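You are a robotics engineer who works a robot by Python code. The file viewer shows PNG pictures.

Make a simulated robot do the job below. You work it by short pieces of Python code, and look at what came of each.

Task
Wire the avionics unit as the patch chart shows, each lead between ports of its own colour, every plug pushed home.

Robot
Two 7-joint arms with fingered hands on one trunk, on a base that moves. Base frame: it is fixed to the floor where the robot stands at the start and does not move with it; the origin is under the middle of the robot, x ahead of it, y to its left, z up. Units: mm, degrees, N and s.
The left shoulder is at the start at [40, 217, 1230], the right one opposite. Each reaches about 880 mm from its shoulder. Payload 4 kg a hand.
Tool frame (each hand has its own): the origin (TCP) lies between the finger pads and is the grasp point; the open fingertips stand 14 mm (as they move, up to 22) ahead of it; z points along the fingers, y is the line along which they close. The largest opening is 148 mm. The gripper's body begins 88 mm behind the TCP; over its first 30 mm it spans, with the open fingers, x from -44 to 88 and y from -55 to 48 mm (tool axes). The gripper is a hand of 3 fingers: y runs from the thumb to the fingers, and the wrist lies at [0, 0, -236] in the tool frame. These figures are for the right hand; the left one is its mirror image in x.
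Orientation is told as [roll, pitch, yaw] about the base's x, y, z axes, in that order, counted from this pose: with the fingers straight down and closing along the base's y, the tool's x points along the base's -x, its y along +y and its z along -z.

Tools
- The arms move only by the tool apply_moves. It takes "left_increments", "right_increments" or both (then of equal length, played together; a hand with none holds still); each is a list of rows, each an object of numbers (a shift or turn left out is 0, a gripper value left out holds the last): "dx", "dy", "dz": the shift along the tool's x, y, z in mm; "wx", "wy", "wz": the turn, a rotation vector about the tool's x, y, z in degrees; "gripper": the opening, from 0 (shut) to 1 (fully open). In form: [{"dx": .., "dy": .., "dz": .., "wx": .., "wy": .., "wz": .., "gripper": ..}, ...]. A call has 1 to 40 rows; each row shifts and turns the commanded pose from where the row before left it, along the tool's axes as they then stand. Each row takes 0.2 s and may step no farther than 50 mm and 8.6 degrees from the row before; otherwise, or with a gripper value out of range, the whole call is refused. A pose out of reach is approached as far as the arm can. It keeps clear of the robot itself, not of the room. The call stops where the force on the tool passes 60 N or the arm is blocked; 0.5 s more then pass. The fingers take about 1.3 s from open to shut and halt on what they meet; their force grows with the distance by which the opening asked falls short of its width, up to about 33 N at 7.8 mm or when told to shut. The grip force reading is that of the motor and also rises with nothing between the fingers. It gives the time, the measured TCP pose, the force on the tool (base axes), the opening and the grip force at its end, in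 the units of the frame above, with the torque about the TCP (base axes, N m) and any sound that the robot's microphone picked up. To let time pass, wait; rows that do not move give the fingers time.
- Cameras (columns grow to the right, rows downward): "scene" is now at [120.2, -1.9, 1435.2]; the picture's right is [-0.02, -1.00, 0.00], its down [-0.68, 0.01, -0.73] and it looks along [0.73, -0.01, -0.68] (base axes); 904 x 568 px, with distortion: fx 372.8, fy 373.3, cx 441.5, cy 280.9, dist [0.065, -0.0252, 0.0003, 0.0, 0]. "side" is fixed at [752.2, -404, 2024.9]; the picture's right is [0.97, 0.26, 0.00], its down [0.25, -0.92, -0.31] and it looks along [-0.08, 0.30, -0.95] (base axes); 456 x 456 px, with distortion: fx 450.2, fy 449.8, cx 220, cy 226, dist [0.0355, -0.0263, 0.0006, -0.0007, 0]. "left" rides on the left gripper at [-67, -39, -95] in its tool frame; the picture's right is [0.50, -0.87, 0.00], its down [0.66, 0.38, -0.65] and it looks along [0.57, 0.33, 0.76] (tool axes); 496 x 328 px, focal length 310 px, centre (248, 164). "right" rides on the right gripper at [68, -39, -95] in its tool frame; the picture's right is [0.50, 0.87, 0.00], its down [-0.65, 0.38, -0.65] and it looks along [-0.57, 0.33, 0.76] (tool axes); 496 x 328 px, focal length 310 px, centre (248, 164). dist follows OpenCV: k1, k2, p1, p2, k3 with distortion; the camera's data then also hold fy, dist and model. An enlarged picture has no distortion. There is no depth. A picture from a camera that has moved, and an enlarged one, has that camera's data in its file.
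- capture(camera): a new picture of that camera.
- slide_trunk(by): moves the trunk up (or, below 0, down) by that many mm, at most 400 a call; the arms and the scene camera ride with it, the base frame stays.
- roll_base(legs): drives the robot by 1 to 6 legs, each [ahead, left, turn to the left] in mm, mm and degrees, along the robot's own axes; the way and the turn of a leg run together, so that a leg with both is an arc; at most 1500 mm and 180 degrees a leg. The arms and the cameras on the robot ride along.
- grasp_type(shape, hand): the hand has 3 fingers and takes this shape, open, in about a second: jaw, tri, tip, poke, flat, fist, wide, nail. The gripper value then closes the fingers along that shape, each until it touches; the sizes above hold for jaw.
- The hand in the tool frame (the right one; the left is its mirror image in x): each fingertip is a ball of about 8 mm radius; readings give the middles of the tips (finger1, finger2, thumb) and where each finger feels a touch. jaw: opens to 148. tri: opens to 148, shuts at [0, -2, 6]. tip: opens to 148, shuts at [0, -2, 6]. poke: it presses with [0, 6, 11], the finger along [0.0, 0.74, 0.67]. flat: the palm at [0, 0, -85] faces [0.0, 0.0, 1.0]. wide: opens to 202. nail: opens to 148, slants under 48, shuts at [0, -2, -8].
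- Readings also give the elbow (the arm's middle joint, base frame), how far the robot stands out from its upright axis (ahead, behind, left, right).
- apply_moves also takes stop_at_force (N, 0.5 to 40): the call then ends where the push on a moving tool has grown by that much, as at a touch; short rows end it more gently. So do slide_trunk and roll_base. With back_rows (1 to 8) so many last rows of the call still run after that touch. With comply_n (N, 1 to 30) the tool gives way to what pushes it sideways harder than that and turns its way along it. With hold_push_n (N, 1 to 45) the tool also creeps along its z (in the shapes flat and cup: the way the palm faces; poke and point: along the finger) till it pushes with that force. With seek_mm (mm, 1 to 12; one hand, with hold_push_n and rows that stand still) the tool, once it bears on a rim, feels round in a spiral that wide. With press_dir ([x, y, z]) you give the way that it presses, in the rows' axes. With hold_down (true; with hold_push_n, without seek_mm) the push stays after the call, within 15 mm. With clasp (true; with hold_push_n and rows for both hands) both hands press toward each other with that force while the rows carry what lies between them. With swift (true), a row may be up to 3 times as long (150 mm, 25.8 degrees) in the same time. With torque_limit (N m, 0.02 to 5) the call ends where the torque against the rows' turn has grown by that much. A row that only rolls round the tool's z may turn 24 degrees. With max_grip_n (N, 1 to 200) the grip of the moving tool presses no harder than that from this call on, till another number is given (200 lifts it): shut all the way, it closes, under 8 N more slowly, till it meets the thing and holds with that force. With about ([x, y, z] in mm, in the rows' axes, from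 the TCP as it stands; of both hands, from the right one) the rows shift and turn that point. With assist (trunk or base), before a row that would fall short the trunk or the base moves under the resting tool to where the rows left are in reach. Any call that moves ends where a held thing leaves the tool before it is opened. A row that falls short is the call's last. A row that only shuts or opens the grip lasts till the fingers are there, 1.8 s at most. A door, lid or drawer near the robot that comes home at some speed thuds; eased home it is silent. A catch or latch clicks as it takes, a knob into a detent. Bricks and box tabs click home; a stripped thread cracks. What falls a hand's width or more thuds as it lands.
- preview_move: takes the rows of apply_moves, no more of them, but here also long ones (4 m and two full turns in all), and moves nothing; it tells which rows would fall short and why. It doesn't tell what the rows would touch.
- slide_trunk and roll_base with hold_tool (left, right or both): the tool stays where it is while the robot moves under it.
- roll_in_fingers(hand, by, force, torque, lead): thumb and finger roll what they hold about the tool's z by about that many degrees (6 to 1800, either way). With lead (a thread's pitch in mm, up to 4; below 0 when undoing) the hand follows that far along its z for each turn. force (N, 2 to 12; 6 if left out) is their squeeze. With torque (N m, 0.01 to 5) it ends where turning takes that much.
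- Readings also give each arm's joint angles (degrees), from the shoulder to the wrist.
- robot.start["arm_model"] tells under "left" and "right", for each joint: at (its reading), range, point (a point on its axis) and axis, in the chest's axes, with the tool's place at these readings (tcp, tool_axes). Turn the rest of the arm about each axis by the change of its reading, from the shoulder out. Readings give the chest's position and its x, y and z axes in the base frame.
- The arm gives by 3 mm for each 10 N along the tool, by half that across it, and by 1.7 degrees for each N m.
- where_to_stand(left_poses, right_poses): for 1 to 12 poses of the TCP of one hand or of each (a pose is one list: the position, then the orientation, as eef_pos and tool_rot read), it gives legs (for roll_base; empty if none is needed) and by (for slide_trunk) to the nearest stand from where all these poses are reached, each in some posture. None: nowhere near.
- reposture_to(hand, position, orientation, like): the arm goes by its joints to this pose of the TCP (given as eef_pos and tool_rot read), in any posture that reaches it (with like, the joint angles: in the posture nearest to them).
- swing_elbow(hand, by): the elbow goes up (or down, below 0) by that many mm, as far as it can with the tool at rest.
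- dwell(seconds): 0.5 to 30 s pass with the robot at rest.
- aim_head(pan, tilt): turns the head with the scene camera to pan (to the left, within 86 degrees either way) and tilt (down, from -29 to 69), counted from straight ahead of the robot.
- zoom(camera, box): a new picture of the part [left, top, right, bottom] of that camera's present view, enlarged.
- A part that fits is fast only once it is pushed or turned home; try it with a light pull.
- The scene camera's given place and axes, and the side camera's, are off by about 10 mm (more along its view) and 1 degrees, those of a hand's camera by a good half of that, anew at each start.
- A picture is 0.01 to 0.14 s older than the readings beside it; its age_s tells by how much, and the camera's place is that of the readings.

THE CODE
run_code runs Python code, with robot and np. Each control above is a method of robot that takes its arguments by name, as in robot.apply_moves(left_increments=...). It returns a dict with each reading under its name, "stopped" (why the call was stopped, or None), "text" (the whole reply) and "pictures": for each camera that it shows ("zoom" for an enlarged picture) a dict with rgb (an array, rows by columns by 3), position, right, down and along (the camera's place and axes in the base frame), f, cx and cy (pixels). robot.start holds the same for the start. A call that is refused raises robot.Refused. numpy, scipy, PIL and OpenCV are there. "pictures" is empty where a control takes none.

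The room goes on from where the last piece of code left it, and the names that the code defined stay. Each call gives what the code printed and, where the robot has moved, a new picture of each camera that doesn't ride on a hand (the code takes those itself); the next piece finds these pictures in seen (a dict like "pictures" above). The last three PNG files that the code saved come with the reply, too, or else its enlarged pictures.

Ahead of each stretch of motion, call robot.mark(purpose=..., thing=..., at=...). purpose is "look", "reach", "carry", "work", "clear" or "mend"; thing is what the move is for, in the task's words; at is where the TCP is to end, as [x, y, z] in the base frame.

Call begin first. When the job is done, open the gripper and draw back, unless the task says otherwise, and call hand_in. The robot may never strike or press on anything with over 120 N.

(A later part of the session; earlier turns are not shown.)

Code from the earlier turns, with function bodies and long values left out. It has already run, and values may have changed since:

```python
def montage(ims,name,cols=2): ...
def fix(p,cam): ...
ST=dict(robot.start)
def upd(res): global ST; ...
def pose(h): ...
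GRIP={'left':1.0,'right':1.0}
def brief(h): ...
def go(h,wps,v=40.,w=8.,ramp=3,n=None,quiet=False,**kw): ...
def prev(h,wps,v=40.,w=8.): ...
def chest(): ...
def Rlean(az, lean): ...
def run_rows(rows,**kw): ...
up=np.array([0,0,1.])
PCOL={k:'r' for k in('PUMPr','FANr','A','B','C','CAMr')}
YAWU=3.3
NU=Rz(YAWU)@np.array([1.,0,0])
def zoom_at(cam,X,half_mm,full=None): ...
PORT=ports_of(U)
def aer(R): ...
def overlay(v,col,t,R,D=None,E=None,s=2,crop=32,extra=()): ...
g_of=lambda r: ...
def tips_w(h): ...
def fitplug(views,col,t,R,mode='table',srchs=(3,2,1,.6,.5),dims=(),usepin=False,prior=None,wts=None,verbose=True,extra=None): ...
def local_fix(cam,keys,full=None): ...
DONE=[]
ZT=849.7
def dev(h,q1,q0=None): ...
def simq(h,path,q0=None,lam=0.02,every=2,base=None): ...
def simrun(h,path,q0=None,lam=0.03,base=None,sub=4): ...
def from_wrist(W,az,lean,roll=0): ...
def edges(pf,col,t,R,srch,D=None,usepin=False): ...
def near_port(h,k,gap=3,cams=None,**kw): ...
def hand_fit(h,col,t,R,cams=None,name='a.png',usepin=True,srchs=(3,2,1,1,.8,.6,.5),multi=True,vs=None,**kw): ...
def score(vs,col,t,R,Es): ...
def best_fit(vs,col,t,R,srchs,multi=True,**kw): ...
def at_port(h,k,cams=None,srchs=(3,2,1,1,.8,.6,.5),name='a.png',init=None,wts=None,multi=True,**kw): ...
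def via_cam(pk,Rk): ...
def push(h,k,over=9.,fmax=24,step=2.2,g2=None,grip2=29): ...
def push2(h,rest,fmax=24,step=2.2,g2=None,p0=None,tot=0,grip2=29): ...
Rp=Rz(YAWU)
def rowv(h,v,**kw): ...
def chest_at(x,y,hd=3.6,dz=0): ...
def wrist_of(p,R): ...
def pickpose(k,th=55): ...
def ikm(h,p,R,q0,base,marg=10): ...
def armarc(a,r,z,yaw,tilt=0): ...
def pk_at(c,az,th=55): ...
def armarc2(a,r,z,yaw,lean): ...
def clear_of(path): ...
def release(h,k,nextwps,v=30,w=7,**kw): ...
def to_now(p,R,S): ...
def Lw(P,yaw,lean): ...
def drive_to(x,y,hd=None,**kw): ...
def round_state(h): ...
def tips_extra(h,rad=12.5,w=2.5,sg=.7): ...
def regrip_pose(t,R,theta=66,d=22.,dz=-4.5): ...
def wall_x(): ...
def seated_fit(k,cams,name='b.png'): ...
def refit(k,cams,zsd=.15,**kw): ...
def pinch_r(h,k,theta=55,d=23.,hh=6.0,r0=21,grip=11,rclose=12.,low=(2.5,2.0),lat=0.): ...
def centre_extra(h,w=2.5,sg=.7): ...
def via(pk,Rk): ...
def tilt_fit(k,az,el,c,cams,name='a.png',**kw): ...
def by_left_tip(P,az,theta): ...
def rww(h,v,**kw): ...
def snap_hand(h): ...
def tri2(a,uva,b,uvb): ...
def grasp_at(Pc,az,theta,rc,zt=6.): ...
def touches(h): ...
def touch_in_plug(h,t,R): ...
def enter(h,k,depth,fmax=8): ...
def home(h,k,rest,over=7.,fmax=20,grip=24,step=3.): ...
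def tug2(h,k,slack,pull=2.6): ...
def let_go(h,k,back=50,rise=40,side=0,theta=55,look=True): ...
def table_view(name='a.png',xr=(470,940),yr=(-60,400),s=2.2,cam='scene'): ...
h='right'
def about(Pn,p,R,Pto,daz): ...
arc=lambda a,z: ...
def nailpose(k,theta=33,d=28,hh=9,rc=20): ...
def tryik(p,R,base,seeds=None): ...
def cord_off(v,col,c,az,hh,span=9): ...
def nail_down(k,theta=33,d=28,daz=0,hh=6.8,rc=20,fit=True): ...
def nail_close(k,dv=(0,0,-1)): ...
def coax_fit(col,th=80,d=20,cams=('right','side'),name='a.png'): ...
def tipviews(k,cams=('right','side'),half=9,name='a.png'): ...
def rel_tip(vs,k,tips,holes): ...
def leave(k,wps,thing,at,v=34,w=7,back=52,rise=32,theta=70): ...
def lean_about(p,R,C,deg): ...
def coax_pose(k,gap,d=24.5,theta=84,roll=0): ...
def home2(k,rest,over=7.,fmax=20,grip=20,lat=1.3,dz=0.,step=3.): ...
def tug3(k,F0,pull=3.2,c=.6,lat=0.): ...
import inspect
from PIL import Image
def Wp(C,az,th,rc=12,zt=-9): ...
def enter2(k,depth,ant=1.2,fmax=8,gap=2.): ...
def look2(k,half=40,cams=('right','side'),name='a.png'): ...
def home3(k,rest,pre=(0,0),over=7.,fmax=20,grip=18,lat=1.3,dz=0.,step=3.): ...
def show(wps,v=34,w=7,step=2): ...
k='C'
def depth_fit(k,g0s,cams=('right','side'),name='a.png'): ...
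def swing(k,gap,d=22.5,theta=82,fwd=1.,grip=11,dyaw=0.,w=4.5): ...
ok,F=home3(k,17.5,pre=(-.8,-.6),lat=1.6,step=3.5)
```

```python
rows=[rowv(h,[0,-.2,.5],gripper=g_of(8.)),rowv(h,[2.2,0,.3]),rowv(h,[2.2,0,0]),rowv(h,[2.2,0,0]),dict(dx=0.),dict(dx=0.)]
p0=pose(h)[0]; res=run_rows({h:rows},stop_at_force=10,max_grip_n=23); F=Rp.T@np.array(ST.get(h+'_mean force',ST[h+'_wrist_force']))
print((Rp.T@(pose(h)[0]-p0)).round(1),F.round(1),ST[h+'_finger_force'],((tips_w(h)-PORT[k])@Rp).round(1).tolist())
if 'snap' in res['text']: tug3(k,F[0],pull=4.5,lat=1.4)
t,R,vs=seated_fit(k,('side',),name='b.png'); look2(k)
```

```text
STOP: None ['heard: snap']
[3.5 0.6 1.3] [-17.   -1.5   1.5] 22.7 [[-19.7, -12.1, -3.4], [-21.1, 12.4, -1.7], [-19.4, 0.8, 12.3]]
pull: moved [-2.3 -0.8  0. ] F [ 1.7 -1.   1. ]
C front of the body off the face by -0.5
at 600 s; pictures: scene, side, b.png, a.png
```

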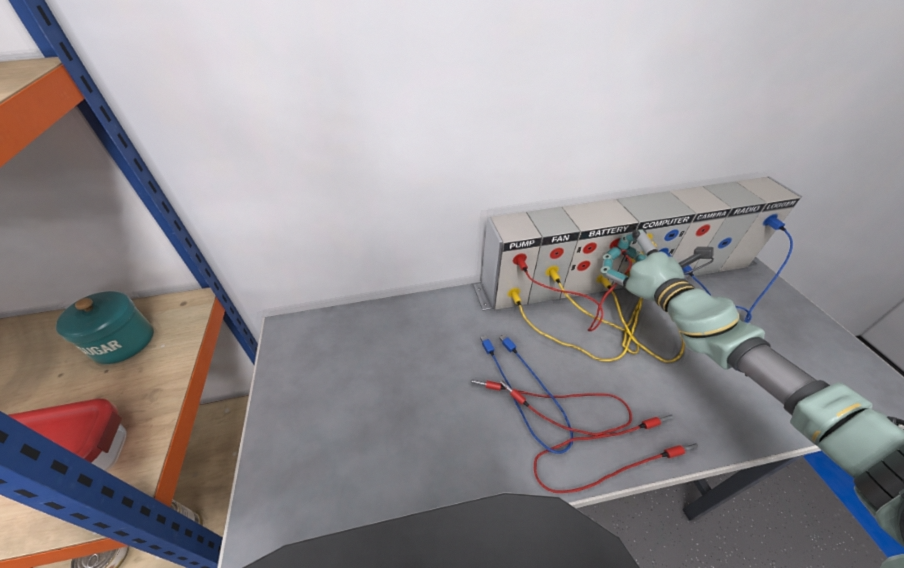

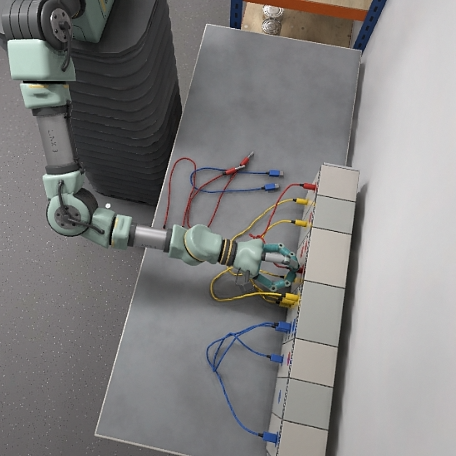

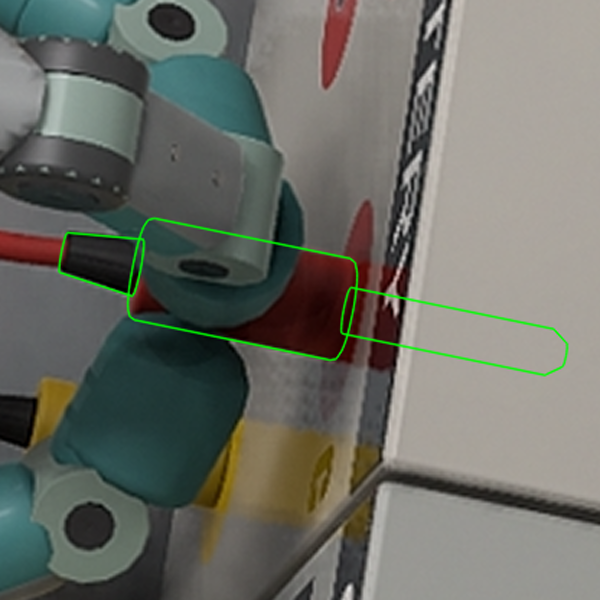

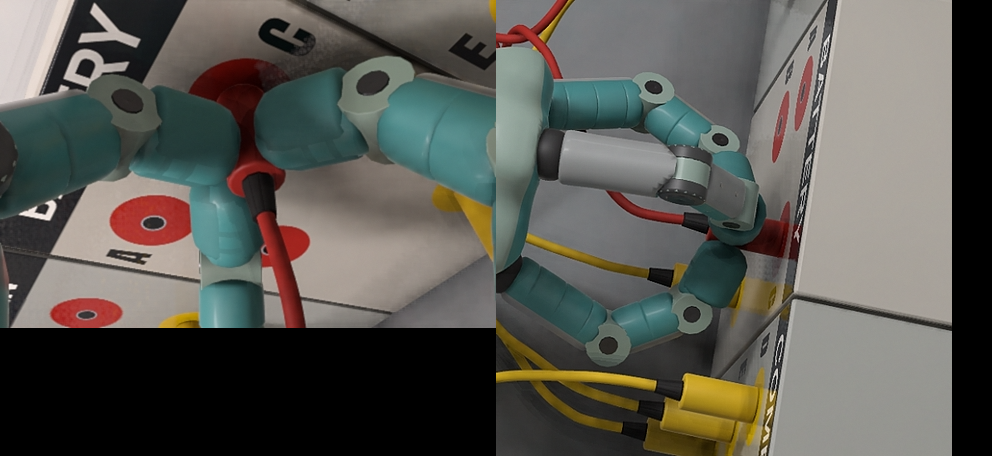

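```python
DONE.append('C')
table_view('a.png',xr=(470,810),yr=(-130,230),s=3,cam='scene')
table_view('b.png',xr=(470,810),yr=(-130,230),s=3,cam='side')
```

```text
at 600 s; pictures: a.png, b.png
```

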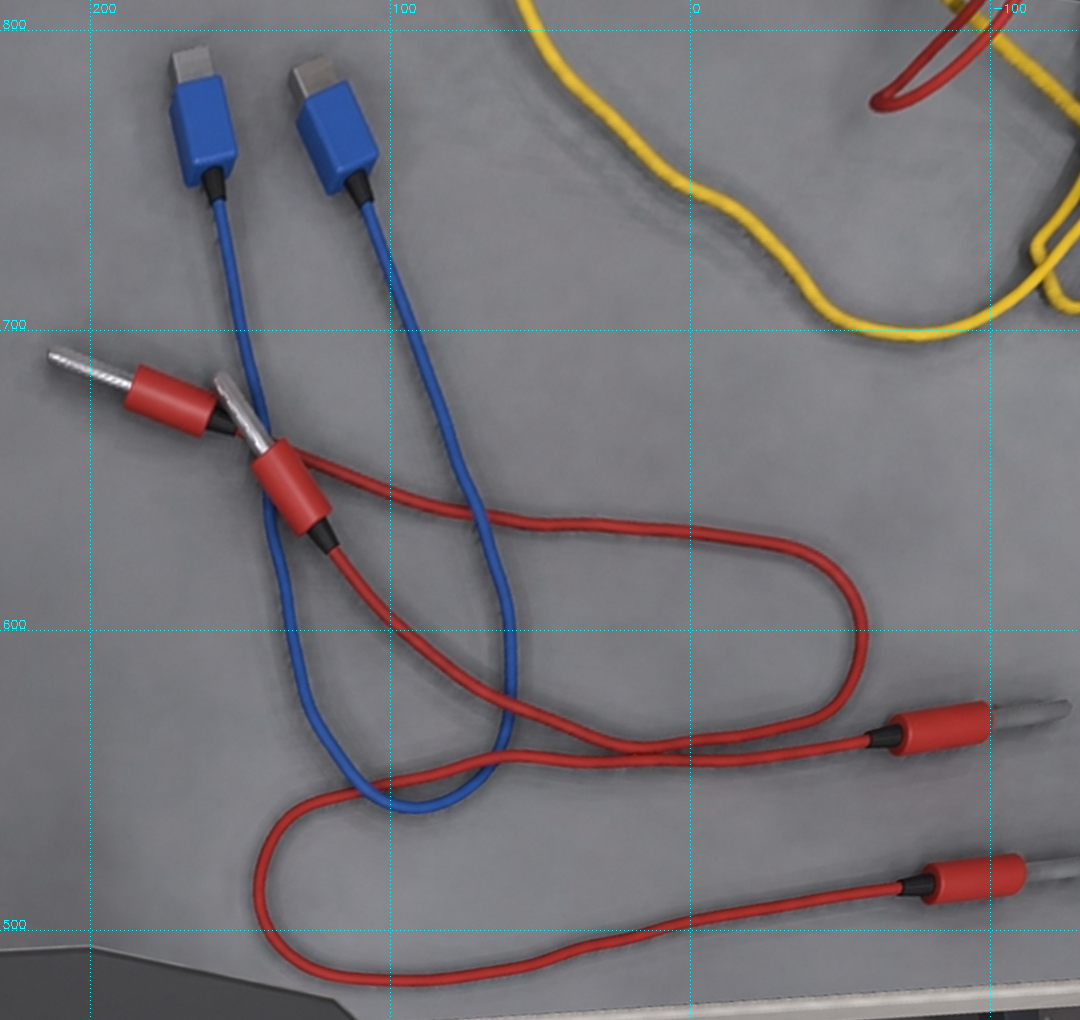

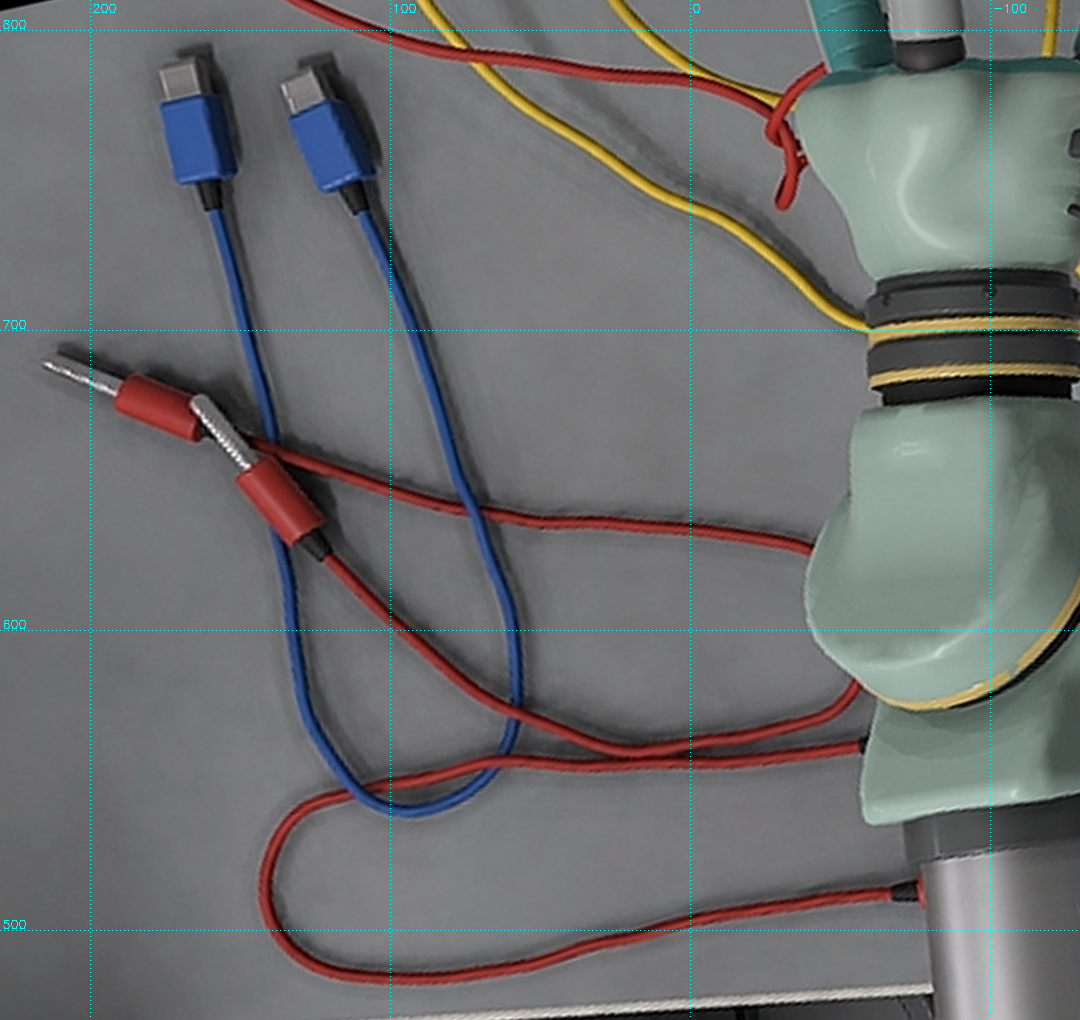

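```python
Pa=np.array([632,-12,ZT+8]); Ra=Rlean(-6,0); gp=Pa-Ra@[0,-4,6]
p,R=pose(h); first=[(p-22*NU+6*up,R,None),(p-52*NU+32*up,Rlean(3,70),None)]
via1=[(np.array([735,-90,1050.]),Rlean(0,42),g_of(30)),(np.array([660,-35,985.]),Rlean(-5,10),g_of(50))]
rest=[(gp+[0,0,40],Ra,None),(gp,Ra,None),(gp+[-2,-15,90],Ra,None),(np.array([620,-110,1110.]),Rlean(-10,10),None),(np.array([600,-400,1100.]),Rlean(-20,15),None)]
prev(h,first+via1+rest,40,8); show(first+via1+rest,40,8,3)
for kk,th,dd in (('RAD',55,20),('G',55,20),('CAMr',50,40),('CAMr',82,20)):
    Rt=Rlean(YAWU,th); pp=PORT[kk]-dd*NU
    print(kk,th,tryik(pp,Rt,chest(),seeds=[[60,60,-95,95,0,-30,-70],[39,71,-70,77,-77,-20,-10],[80,70,-120,60,20,-30,-70]]))
```

```text
30 rows: every row is in reach
right fingertips at the last pose, as now bent (base frame): [[586.0, -408.0, 1105.0], [596.0, -385.0, 1107.0], [604.0, -400.0, 1111.0]]
[ 15.  52. -24.  80. -54.  -6. -67.] 0.0 [ 356. -163. 1101.]
[ 38.  77. -64. 101.   2. -26. -85.] 0.0 [ 350. -231. 1242.]
[  59.   82.  -74.  117.   61.  -57. -110.] 0.0 [ 347. -238. 1283.]
[  66.   74.  -77.  117.   90.  -85. -103.] 0.0 [ 391. -222. 1272.]
[ 61.  65. -83. 110.  98. -90. -98.] 0.0 [ 431. -196. 1233.]
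[  61.   66.  -83.  110.   99.  -90. -100.] 0.0 [ 426. -199. 1237.]
[  74.   75.  -79.  117.  114. -103.  -96.] 0.0 [ 390. -224. 1289.]
[  79.   87.  -74.  116.  117. -105. -104.] 0.0 [ 323. -245. 1317.]
[  78.   94.  -76.  100.  114.  -96. -127.] 0.0 [ 277. -251. 1324.]
[  79.   93.  -77.   76.  116.  -91. -148.] 0.0 [ 283. -250. 1322.]
[  79.   91.  -77.   67.  117.  -91. -154.] 0.0
RAD 55 []
G 55 []
CAMr 50 []
CAMr 82 []
at 600 s; pictures: scene, side
```

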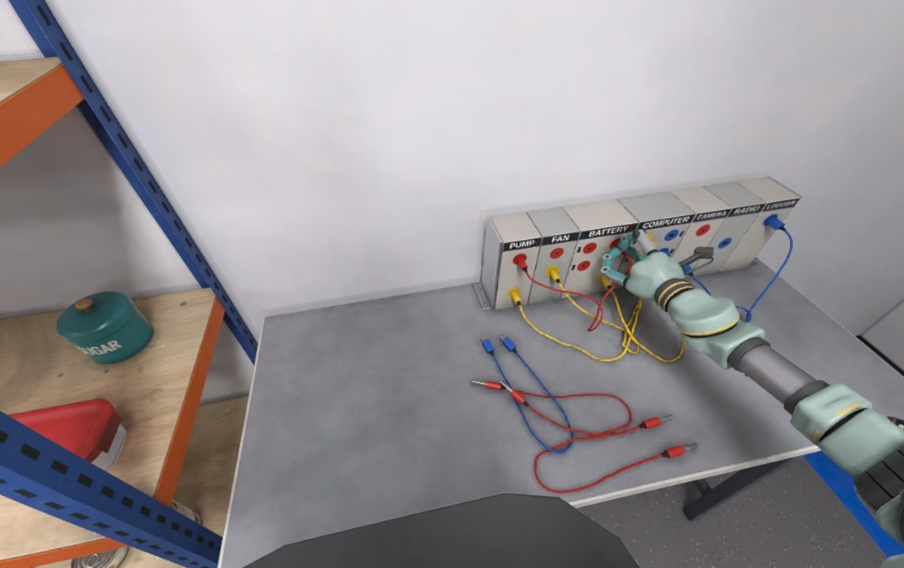

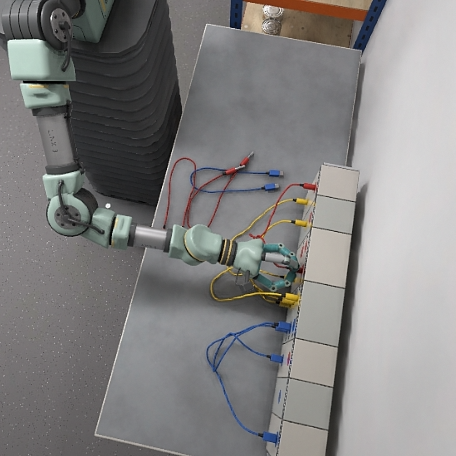

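```python
def tryik2(p,R,base):
    out=[]
    for s in [[60,60,-95,95,0,-30,-70],[39,71,-70,77,-77,-20,-10],[80,70,-120,60,20,-30,-70],[60,80,-80,60,90,-30,-150],[60,80,-80,60,-90,30,30],[68,-5,-98,55,62,-73,-81],[77,22,-121,78,-78,26,-43]]:
        q,e,m,el=ikm('right',p,R,np.array(s,float),base)
        if e<1: out.append((round(m),q.round(0).astype(int).tolist()))
    return sorted(out)[::-1][:2]
for ys in (329,220,120):
    base=chest_at(207,ys,2.8,92); print('stand',ys)
    for kk,th,dd in (('RAD',55,20),('G',55,20),('CAMr',50,40),('CAMr',82,20)):
        print('  ',kk,th,tryik2(PORT[kk]-dd*NU,Rlean(YAWU,th),base))
    for C,az in (([760,260,857],0),([760,350,857],10),([700,420,857],60)):
        print('  ',C,az,tryik2(*grasp_at(C,az,33,20,-8),base))
```

```text
stand 329
   RAD 55 []
   G 55 [(52, [59, 65, -80, 54, -55, 21, -51]), (52, [54, 65, -69, 54, -67, 24, -46])]
   CAMr 50 [(17, [56, 52, -29, 19, -98, 57, -78]), (17, [55, 52, -28, 19, -99, 57, -78])]
   CAMr 82 []
   [760, 260, 857] 0 [(47, [60, 24, -97, 92, 49, -81, -68]), (47, [56, 24, -90, 92, 48, -84, -72])]
   [760, 350, 857] 10 [(37, [56, 14, -90, 85, 48, -81, -81]), (37, [54, 14, -87, 85, 47, -82, -83])]
   [700, 420, 857] 60 [(35, [69, 13, -112, 87, 56, -41, -128]), (35, [69, 13, -112, 87, 56, -41, -128])]
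stand 220
   RAD 55 []
   G 55 [(44, [73, 67, -103, 79, 36, -14, -114]), (40, [76, 66, -107, 79, 32, -13, -108])]
   CAMr 50 [(65, [59, 69, -78, 67, -92, 23, -15]), (62, [63, 69, -85, 67, -88, 21, -15])]
   CAMr 82 [(54, [48, 62, -83, 56, -99, -34, 24]), (54, [41, 61, -70, 56, -110, -29, 26])]
   [760, 260, 857] 0 [(31, [56, 8, -90, 80, 50, -89, -69]), (31, [56, 8, -90, 80, 50, -89, -69])]
   [760, 350, 857] 10 [(20, [56, -3, -90, 67, 48, -80, -82]), (20, [56, -3, -90, 67, 48, -80, -82])]
   [700, 420, 857] 60 [(22, [57, -1, -92, 70, 60, -55, -141]), (22, [57, -1, -92, 70, 60, -55, -141])]
stand 120
   RAD 55 [(56, [59, 61, -89, 58, -56, 7, -39]), (56, [55, 61, -80, 58, -71, 10, -29])]
   G 55 [(52, [58, 62, -79, 92, 33, -37, -106]), (51, [69, 62, -96, 92, 27, -34, -95])]
   CAMr 50 [(43, [77, 67, -104, 85, 47, -23, -118]), (41, [61, 67, -81, 85, 55, -30, -131])]
   CAMr 82 [(67, [44, 62, -78, 77, -63, -33, -20]), (67, [43, 62, -76, 77, -63, -32, -21])]
   [760, 260, 857] 0 [(15, [56, -8, -90, 60, 49, -85, -72]), (15, [56, -8, -90, 60, 49, -85, -72])]
   [760, 350, 857] 10 []
   [700, 420, 857] 60 [(2, [58, -21, -95, 41, 68, -47, -153]), (2, [58, -21, -95, 41, 68, -47, -153])]
at 600 s; pictures: none, as the robot has not moved
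```

```python
Pa=np.array([484,105,ZT+8]); Ra=Rlean(5,0); gp=Pa-Ra@[0,-4,6]
via1=[(np.array([720,-70,1050.]),Rlean(3,40),g_of(30)),(np.array([570,50,985.]),Rlean(5,6),g_of(50))]
rest=[(gp+[0,0,40],Ra,None),(gp,Ra,None),(gp+[15,15,80],Ra,None),(np.array([560,190,1080.]),Rlean(5,0),None),(np.array([660,260,1220.]),Rlean(5,15),None),(np.array([780,270,1215.]),Rlean(5,25),None),(np.array([700,275,1130.]),Rlean(5,20),None),(np.array([600,280,1000.]),Rlean(5,10),None),(np.array([520,285,865.]),Rlean(5,5),None)]
prev(h,first+via1+rest,40,8); show(first+via1+rest,40,8,3); print({k:v for k,v in ST.items() if 'stand' in k})
```

```text
23 rows: every row is in reach
right fingertips at the last pose, as now bent (base frame): [[516.0, 274.0, 872.0], [516.0, 299.0, 873.0], [530.0, 288.0, 875.0]]
[ 15.  52. -24.  80. -54.  -6. -67.] 0.0 [ 356. -163. 1101.]
[ 38.  77. -63. 100.   1. -25. -85.] 0.0 [ 350. -231. 1241.]
[  59.   82.  -75.  119.   60.  -55. -112.] 0.0 [ 345. -239. 1284.]
[  66.   76.  -77.  129.   89.  -88. -100.] 0.0 [ 384. -226. 1276.]
[  65.   66.  -85.  136.   97. -100.  -81.] 0.0 [ 430. -200. 1247.]
[  54.   58.  -92.  141.   84. -102.  -65.] 0.0 [ 447. -170. 1189.]
[  59.   56.  -92.  142.   91. -105.  -62.] 0.0 [ 467. -160. 1199.]
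[  80.   47.  -90.  140.  116. -111.  -53.] 0.0 [ 535. -117. 1269.]
[  95.   37.  -87.  130.  132. -113.  -53.] 0.0 [ 572.  -67. 1347.]
[ 106.   30.  -84.  119.  135. -117.  -54.] 0.0 [ 581.  -26. 1410.]
[  97.   26.  -79.  103.  117. -119.  -67.] 0.0 [ 599.   -3. 1368.]
[  91.   27.  -83.  114.  112. -116.  -58.] 0.0 [ 600.   -9. 1330.]
[  83.   27.  -89.  124.  107. -114.  -49.] 0.0 [ 599.   -6. 1276.]
[  70.   25.  -94.  127.   97. -112.  -44.] 0.0 [ 584.    3. 1199.]
[  58.   24.  -98.  124.   84. -110.  -45.] 0.0 [ 551.    8. 1129.]
[  56.   24.  -99.  123.   83. -109.  -45.] 0.0
{'stands out': [640.0, 276.0, 795.0, 586.0]}
at 600 s; pictures: scene, side
```

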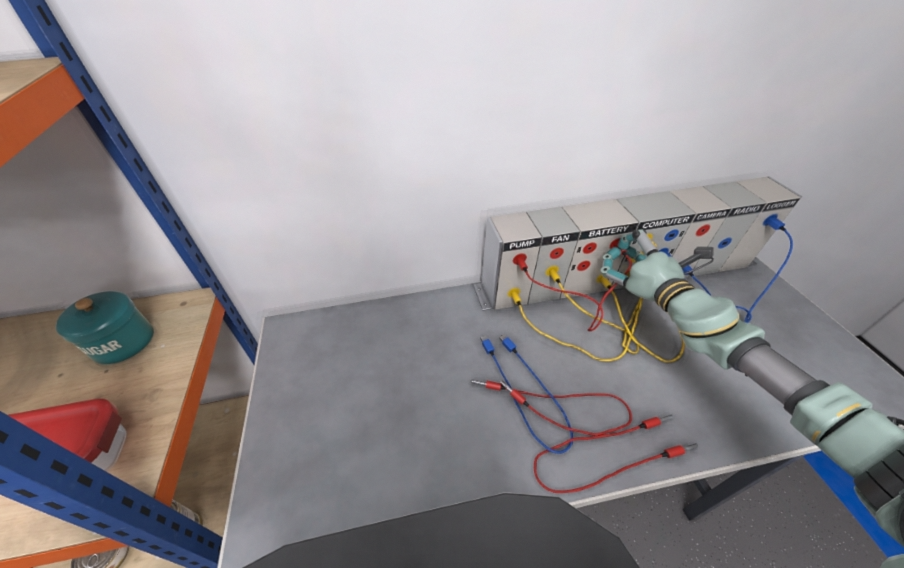

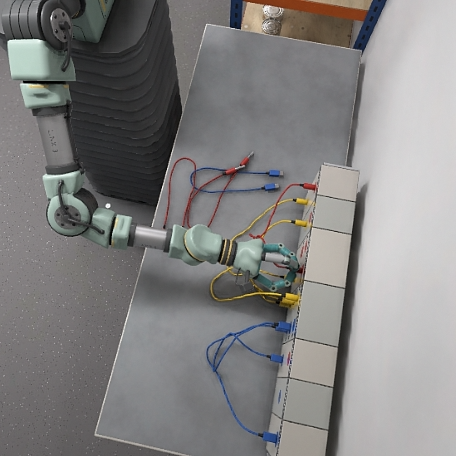

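```python
leave('C',[(np.array([720,-70,1050.]),Rlean(3,40),g_of(32)),(np.array([560,60,985.]),Rlean(5,2),g_of(60))],'cord of the near red lead',gp,v=38)
upd(robot.grasp_type(shape='jaw',hand='right')); GRIP[h]=1.0
Ra=Rlean(5,-2); gp=Pa-Ra@[0,-4,6]
go(h,[(gp+[14,-8,70],Ra,g_of(36)),(gp+[0,0,32],Ra,g_of(20))],v=18,w=5,ramp=3)
seated_fit('C',('side',),name=None)
r=robot.capture(camera='right'); im=Image.fromarray(r['pictures']['right']['rgb']); im.resize((992,656),Image.LANCZOS).save('a.png')
v=fix(zoom_at('right',[484,105,ZT+2],25),'right'); print([cord_off(v,'r',[484,yy],95,2.2) for yy in (95,105,115)])
table_view('b.png',xr=(440,640),yr=(0,230),s=4,cam='right')
```

```text
right t 605.5 pos [558.2  63.4 983.6] rpy [-2.1 -0.1 94.7] F [-0.1  0.4  0.2] M [ 0.02 -0.04  0.  ] open 102.7 gf 0.2
   q [  64.   65.  -82.  135.  102. -104.  -80.] elbow [ 436. -195. 1247.] tips [[52.3, 29.7, 6.4], [-51.8, 29.8, 6.5], [-0.9, -60.0, 6.7]] {}
right t 609.0 pos [481.3 102.5 896.2] rpy [ 1.9  0.3 95.1] F [0.2 0.6 0.7] M [ 0.01 -0.01  0.02] open 27.0 gf 1.8
   q [  50.   58.  -89.  138.   85. -102.  -68.] elbow [ 444. -166. 1177.] tips [[18.6, 10.9, 6.3], [-18.6, 10.0, 6.0], [0.0, -21.6, 5.5]] {}
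C front of the body off the face by 0.2
[[-1.8, 4.3], [-2.1, 4.4], [-3.1, 4.5]]
at 609 s; pictures: scene, side, a.png, b.png
```

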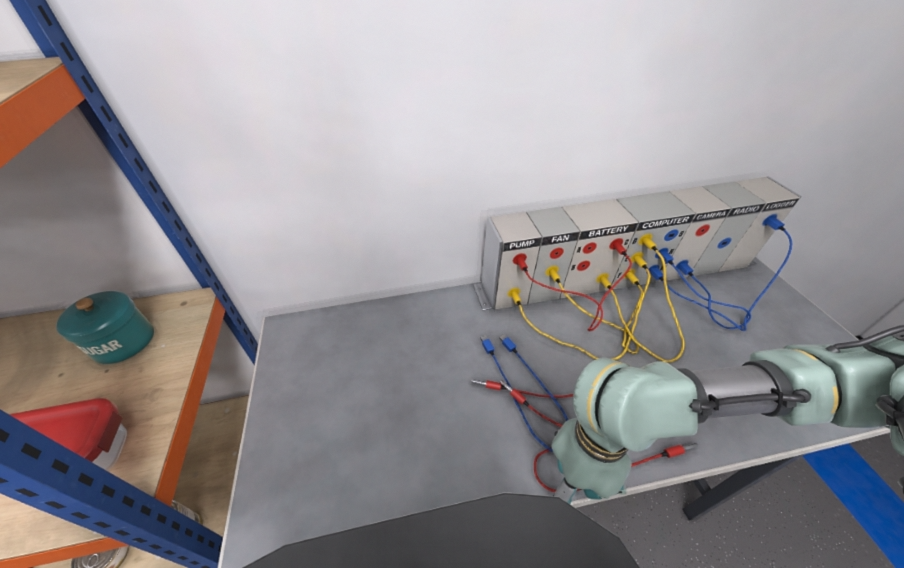

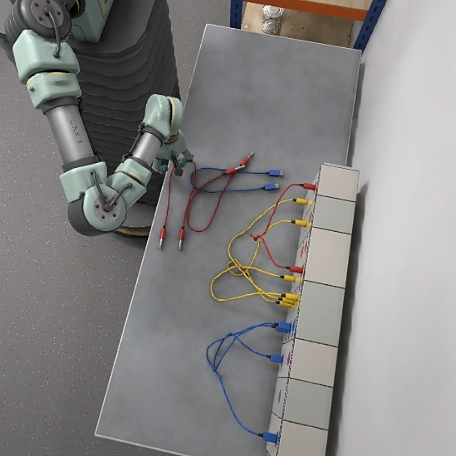

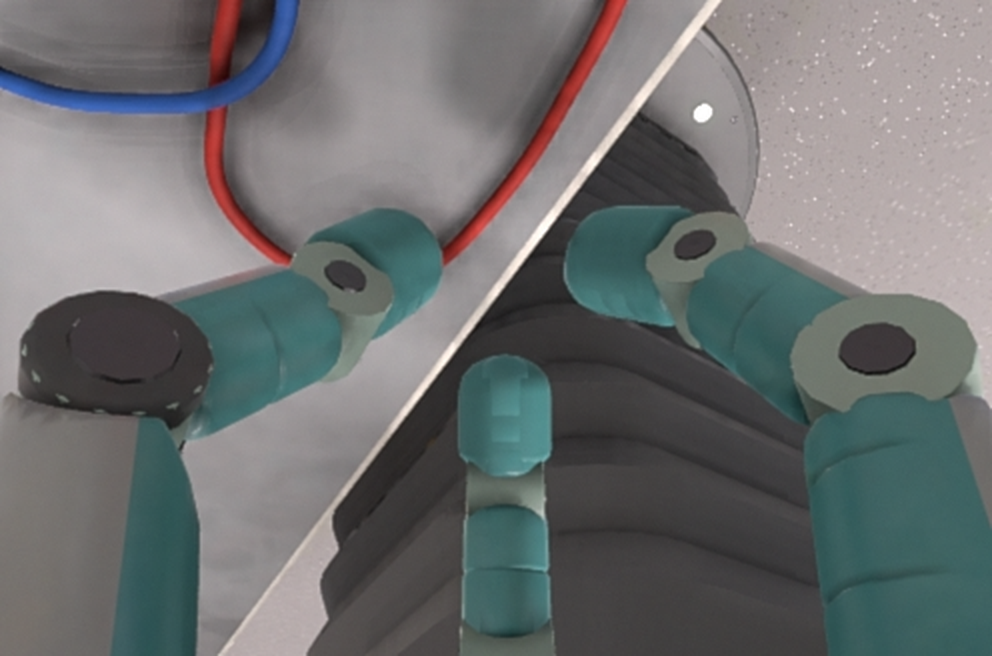

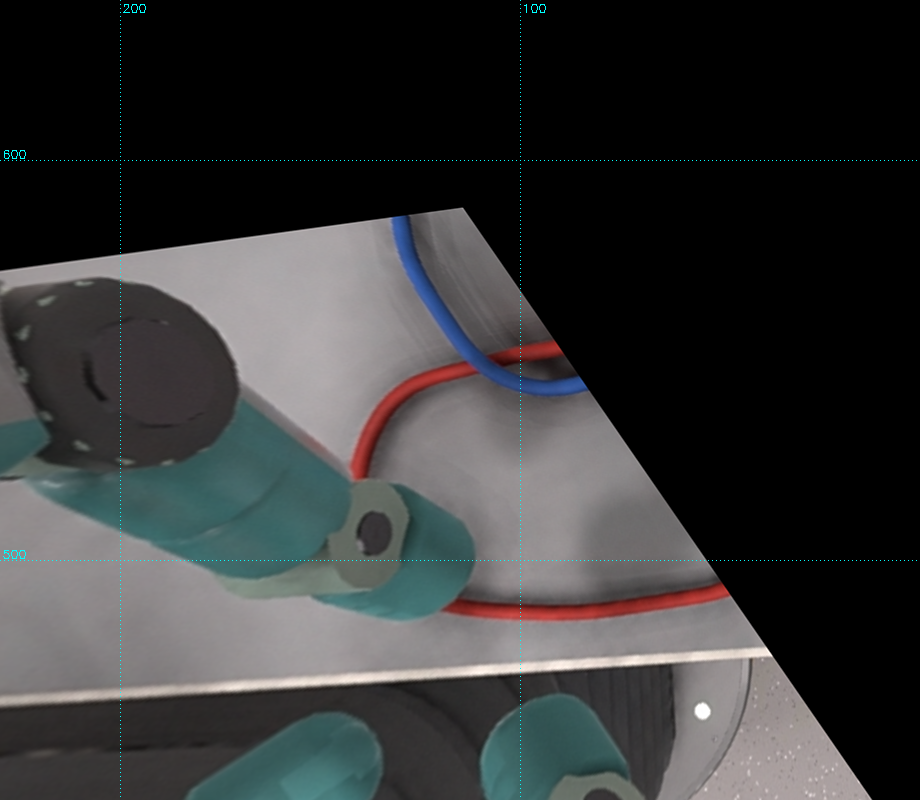

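```python
Pa=np.array([486.3,103,ZT+8]); Ra=Rlean(3,-1); gp=Pa-Ra@[0,-4,6]
go(h,[(gp+[0,0,10],Ra,None),(gp,Ra,None)],v=8,w=3,ramp=2); print(tips_w(h).round(1))
res=run_rows({h:[dict(gripper=0.),dict(dx=0.)]},max_grip_n=10,hold_push_n=2); brief(h); touches(h)
r=robot.capture(camera='right'); im=Image.fromarray(r['pictures']['right']['rgb']); im.resize((992,656),Image.LANCZOS).save('a.png')
```

```text
right t 610.6 pos [484.5 104.3 864.6] rpy [ 0.8 -0.3 92.9] F [-0.3 -1.9  6.7] M [-0.05 -0.09  0.  ] open 25.0 gf 0.1
   q [ 46.  57. -89. 134.  78. -98. -70.] elbow [ 432. -169. 1160.] tips [[17.0, 10.4, 6.0], [-17.3, 9.6, 5.7], [-0.3, -19.5, 5.0]] {'right_touch': [[17.5, 6.0, 15.2], [-18.1, 5.4, 15.1], [1.9, -21.3, 13.3]]}
[[474.9  86.8 858.7]
 [474.  121.1 859.1]
 [503.9 105.6 859.3]]
right t 611.6 pos [484.2 104.8 864.6] rpy [ 1.1 -0.4 92.8] F [ 0.  -0.2  2.5] M [ 0.   -0.03  0.01] open 5.1 gf 0.1
   q [ 46.  57. -89. 134.  78. -98. -70.] elbow [ 432. -169. 1160.] tips [[9.1, 4.6, 5.7], [-8.7, 5.2, 5.7], [-0.2, -9.4, 6.0]] {'right_touch': [[10.1, 0.8, 14.2], [-9.2, 0.9, 14.8], None]}
  tip [9.1, 4.6, 5.7] h 9.2 touch offset ([1.0, -3.8, 8.5], 'h', np.float64(0.6))
  tip [-8.7, 5.2, 5.7] h 9.4 touch offset ([-0.5, -4.3, 9.1], 'h', np.float64(0.2))
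  tip [-0.2, -9.4, 6.0] h 8.7 touch offset None
at 612 s; pictures: scene, side, a.png
```

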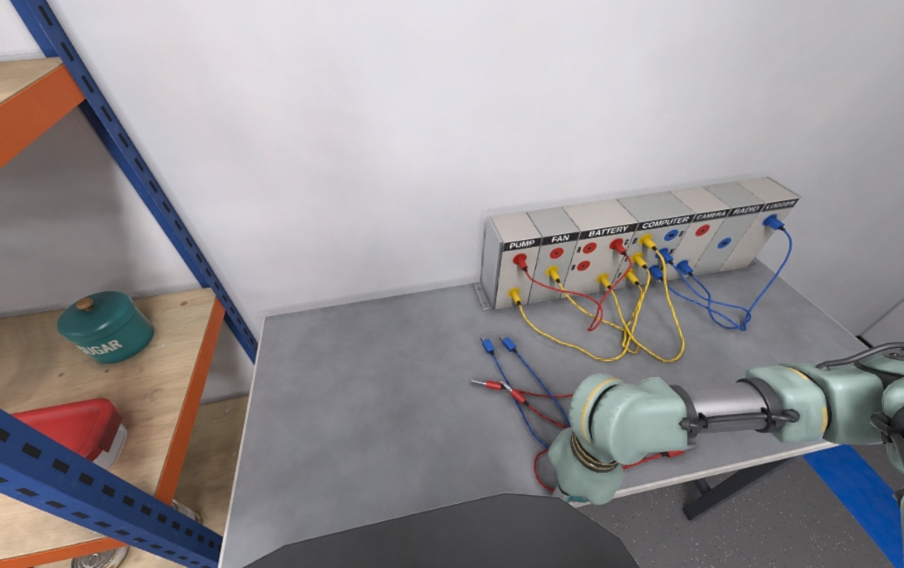

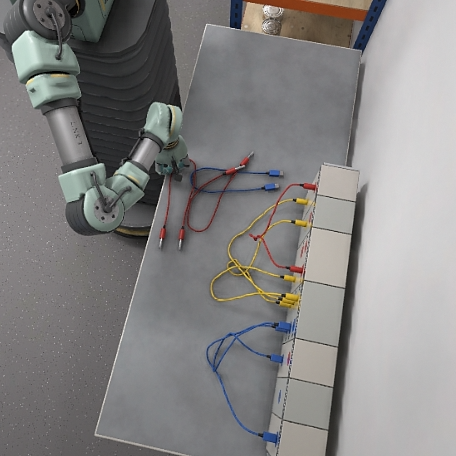

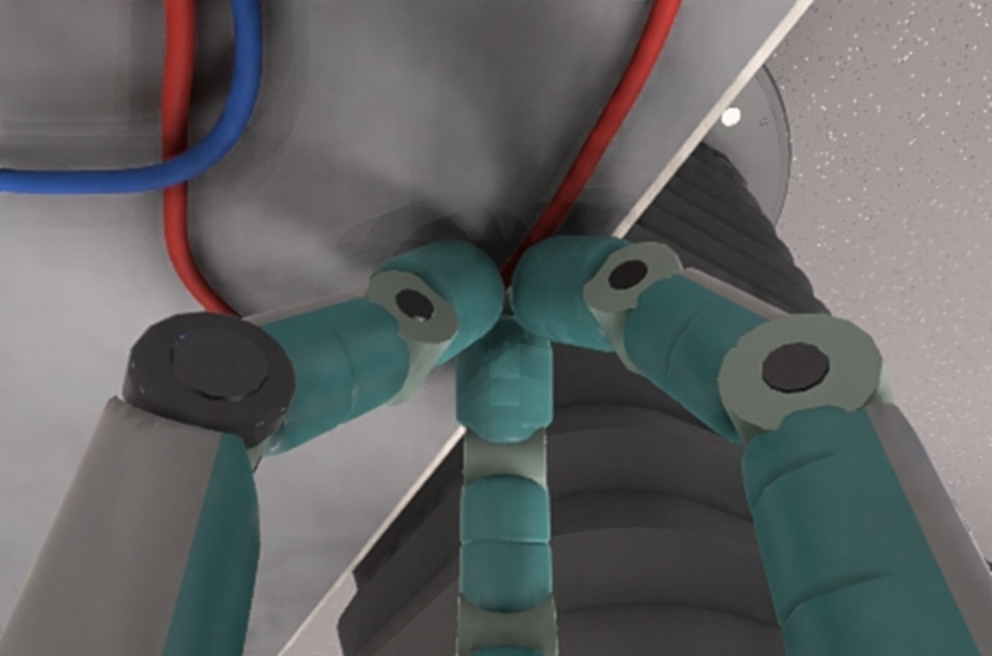

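```python
res=run_rows({h:[dict(gripper=0.),dict(dx=0.),dict(dx=0.)]},max_grip_n=12); brief(h); touches(h)
r=robot.capture(camera='right'); im=Image.fromarray(r['pictures']['right']['rgb']); im.resize((992,656),Image.LANCZOS).save('a.png')
```

```text
right t 612.7 pos [483.3 104.6 866.3] rpy [ 1.1 -0.4 92.8] F [-0.7 -0.6  7.2] M [ 0.   -0.01 -0.01] open 0.0 gf 11.7
   q [ 46.  57. -89. 135.  78. -98. -70.] elbow [ 434. -168. 1159.] tips [[5.4, 2.9, 8.6], [-4.1, 3.5, 7.9], [-1.0, -5.3, 6.7]] {}
at 613 s; pictures: scene, side, a.png
```

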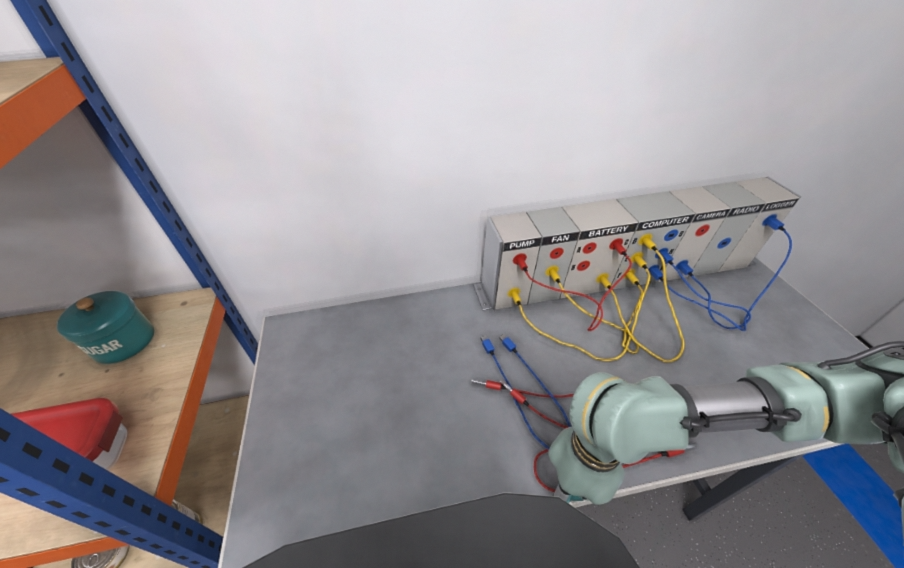

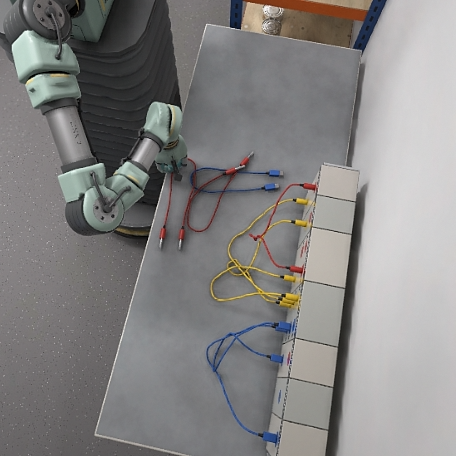

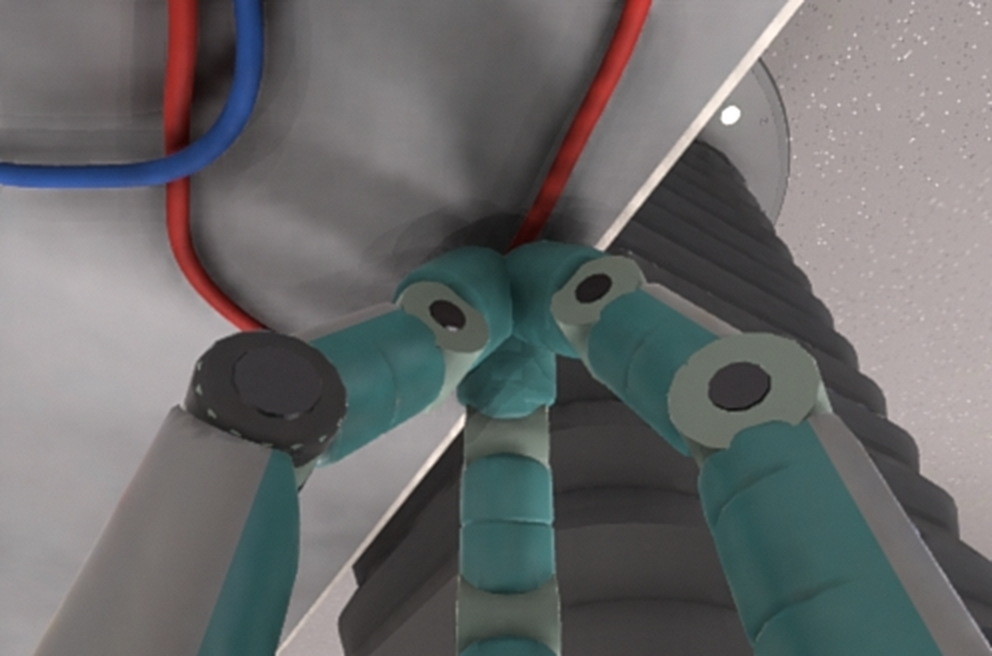

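```python
robot.mark(purpose='carry',thing='near red lead, drawn out of the blue lead and laid on the clear left side',at=[520,285,865])
p,R=pose(h)
wps=[(p+[1,1,25],R,None),(np.array([492,112,980.]),Rlean(4,-14),None),(np.array([510,130,1110.]),Rlean(5,-22),None)]
nxt=[(np.array([580,200,1205.]),Rlean(5,-8),None),(np.array([700,265,1230.]),Rlean(5,18),None)]
t_=prev(h,wps+nxt,26,6)
if 'every row is in reach' in t_:
    go(h,wps,v=24,w=6,ramp=4); touches(h)
    montage([np.asarray(zoom_at(c,[540,80,930],190)['rgb']) for c in ('side','scene')]+[robot.capture(camera='right')['pictures']['right']['rgb']],'a.png',3)
```

```text
23 rows: every row is in reach
right fingertips at the last pose, as now bent (base frame): [[699.0, 260.0, 1220.0], [698.0, 269.0, 1219.0], [706.0, 266.0, 1223.0]]
right t 616.1 pos [ 508.3  128.3 1106.7] rpy [21.7  0.1 95.1] F [ 0.4 -0.9 -0.2] M [ 0.   -0.03  0.01] open 0.0 gf 11.7
   q [  92.   51.  -91.  130.  151. -116.  -63.] elbow [ 527. -139. 1328.] tips [[4.7, 2.9, 5.9], [-5.0, 2.8, 6.5], [-0.8, -4.8, 6.1]] {}
at 618 s; pictures: scene, side
```

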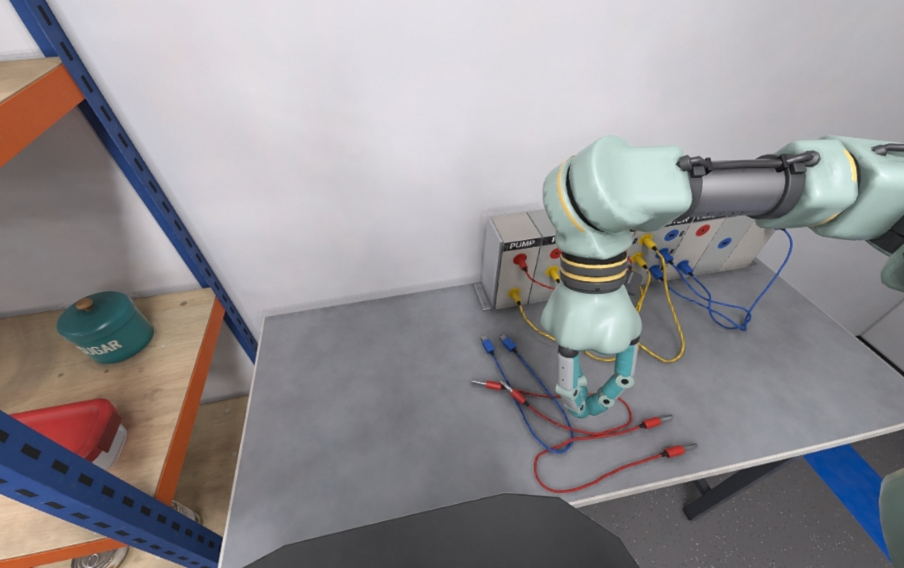

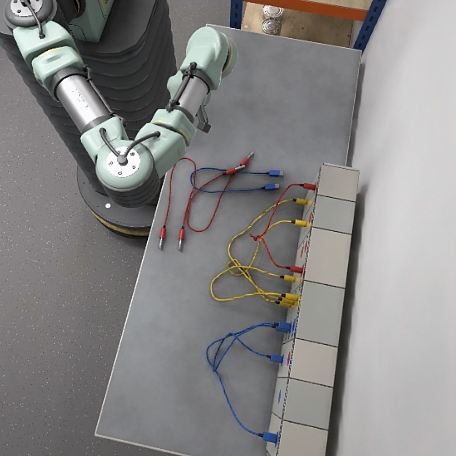

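```python
import linecache
hits=[(k,''.join(v[2])) for k,v in linecache.cache.items() if len(v)>2 and isinstance(v[2],list) and k.startswith('<') and any('hold_push_n' in l or 'Ra@' in l for l in v[2])]
print(len(hits),[k for k,_ in hits])
for k,s in hits[-14:-4]: print('=====',k); print(s[:1300])
```

```text
0 []
at 618 s; pictures: none, as the robot has not moved
```

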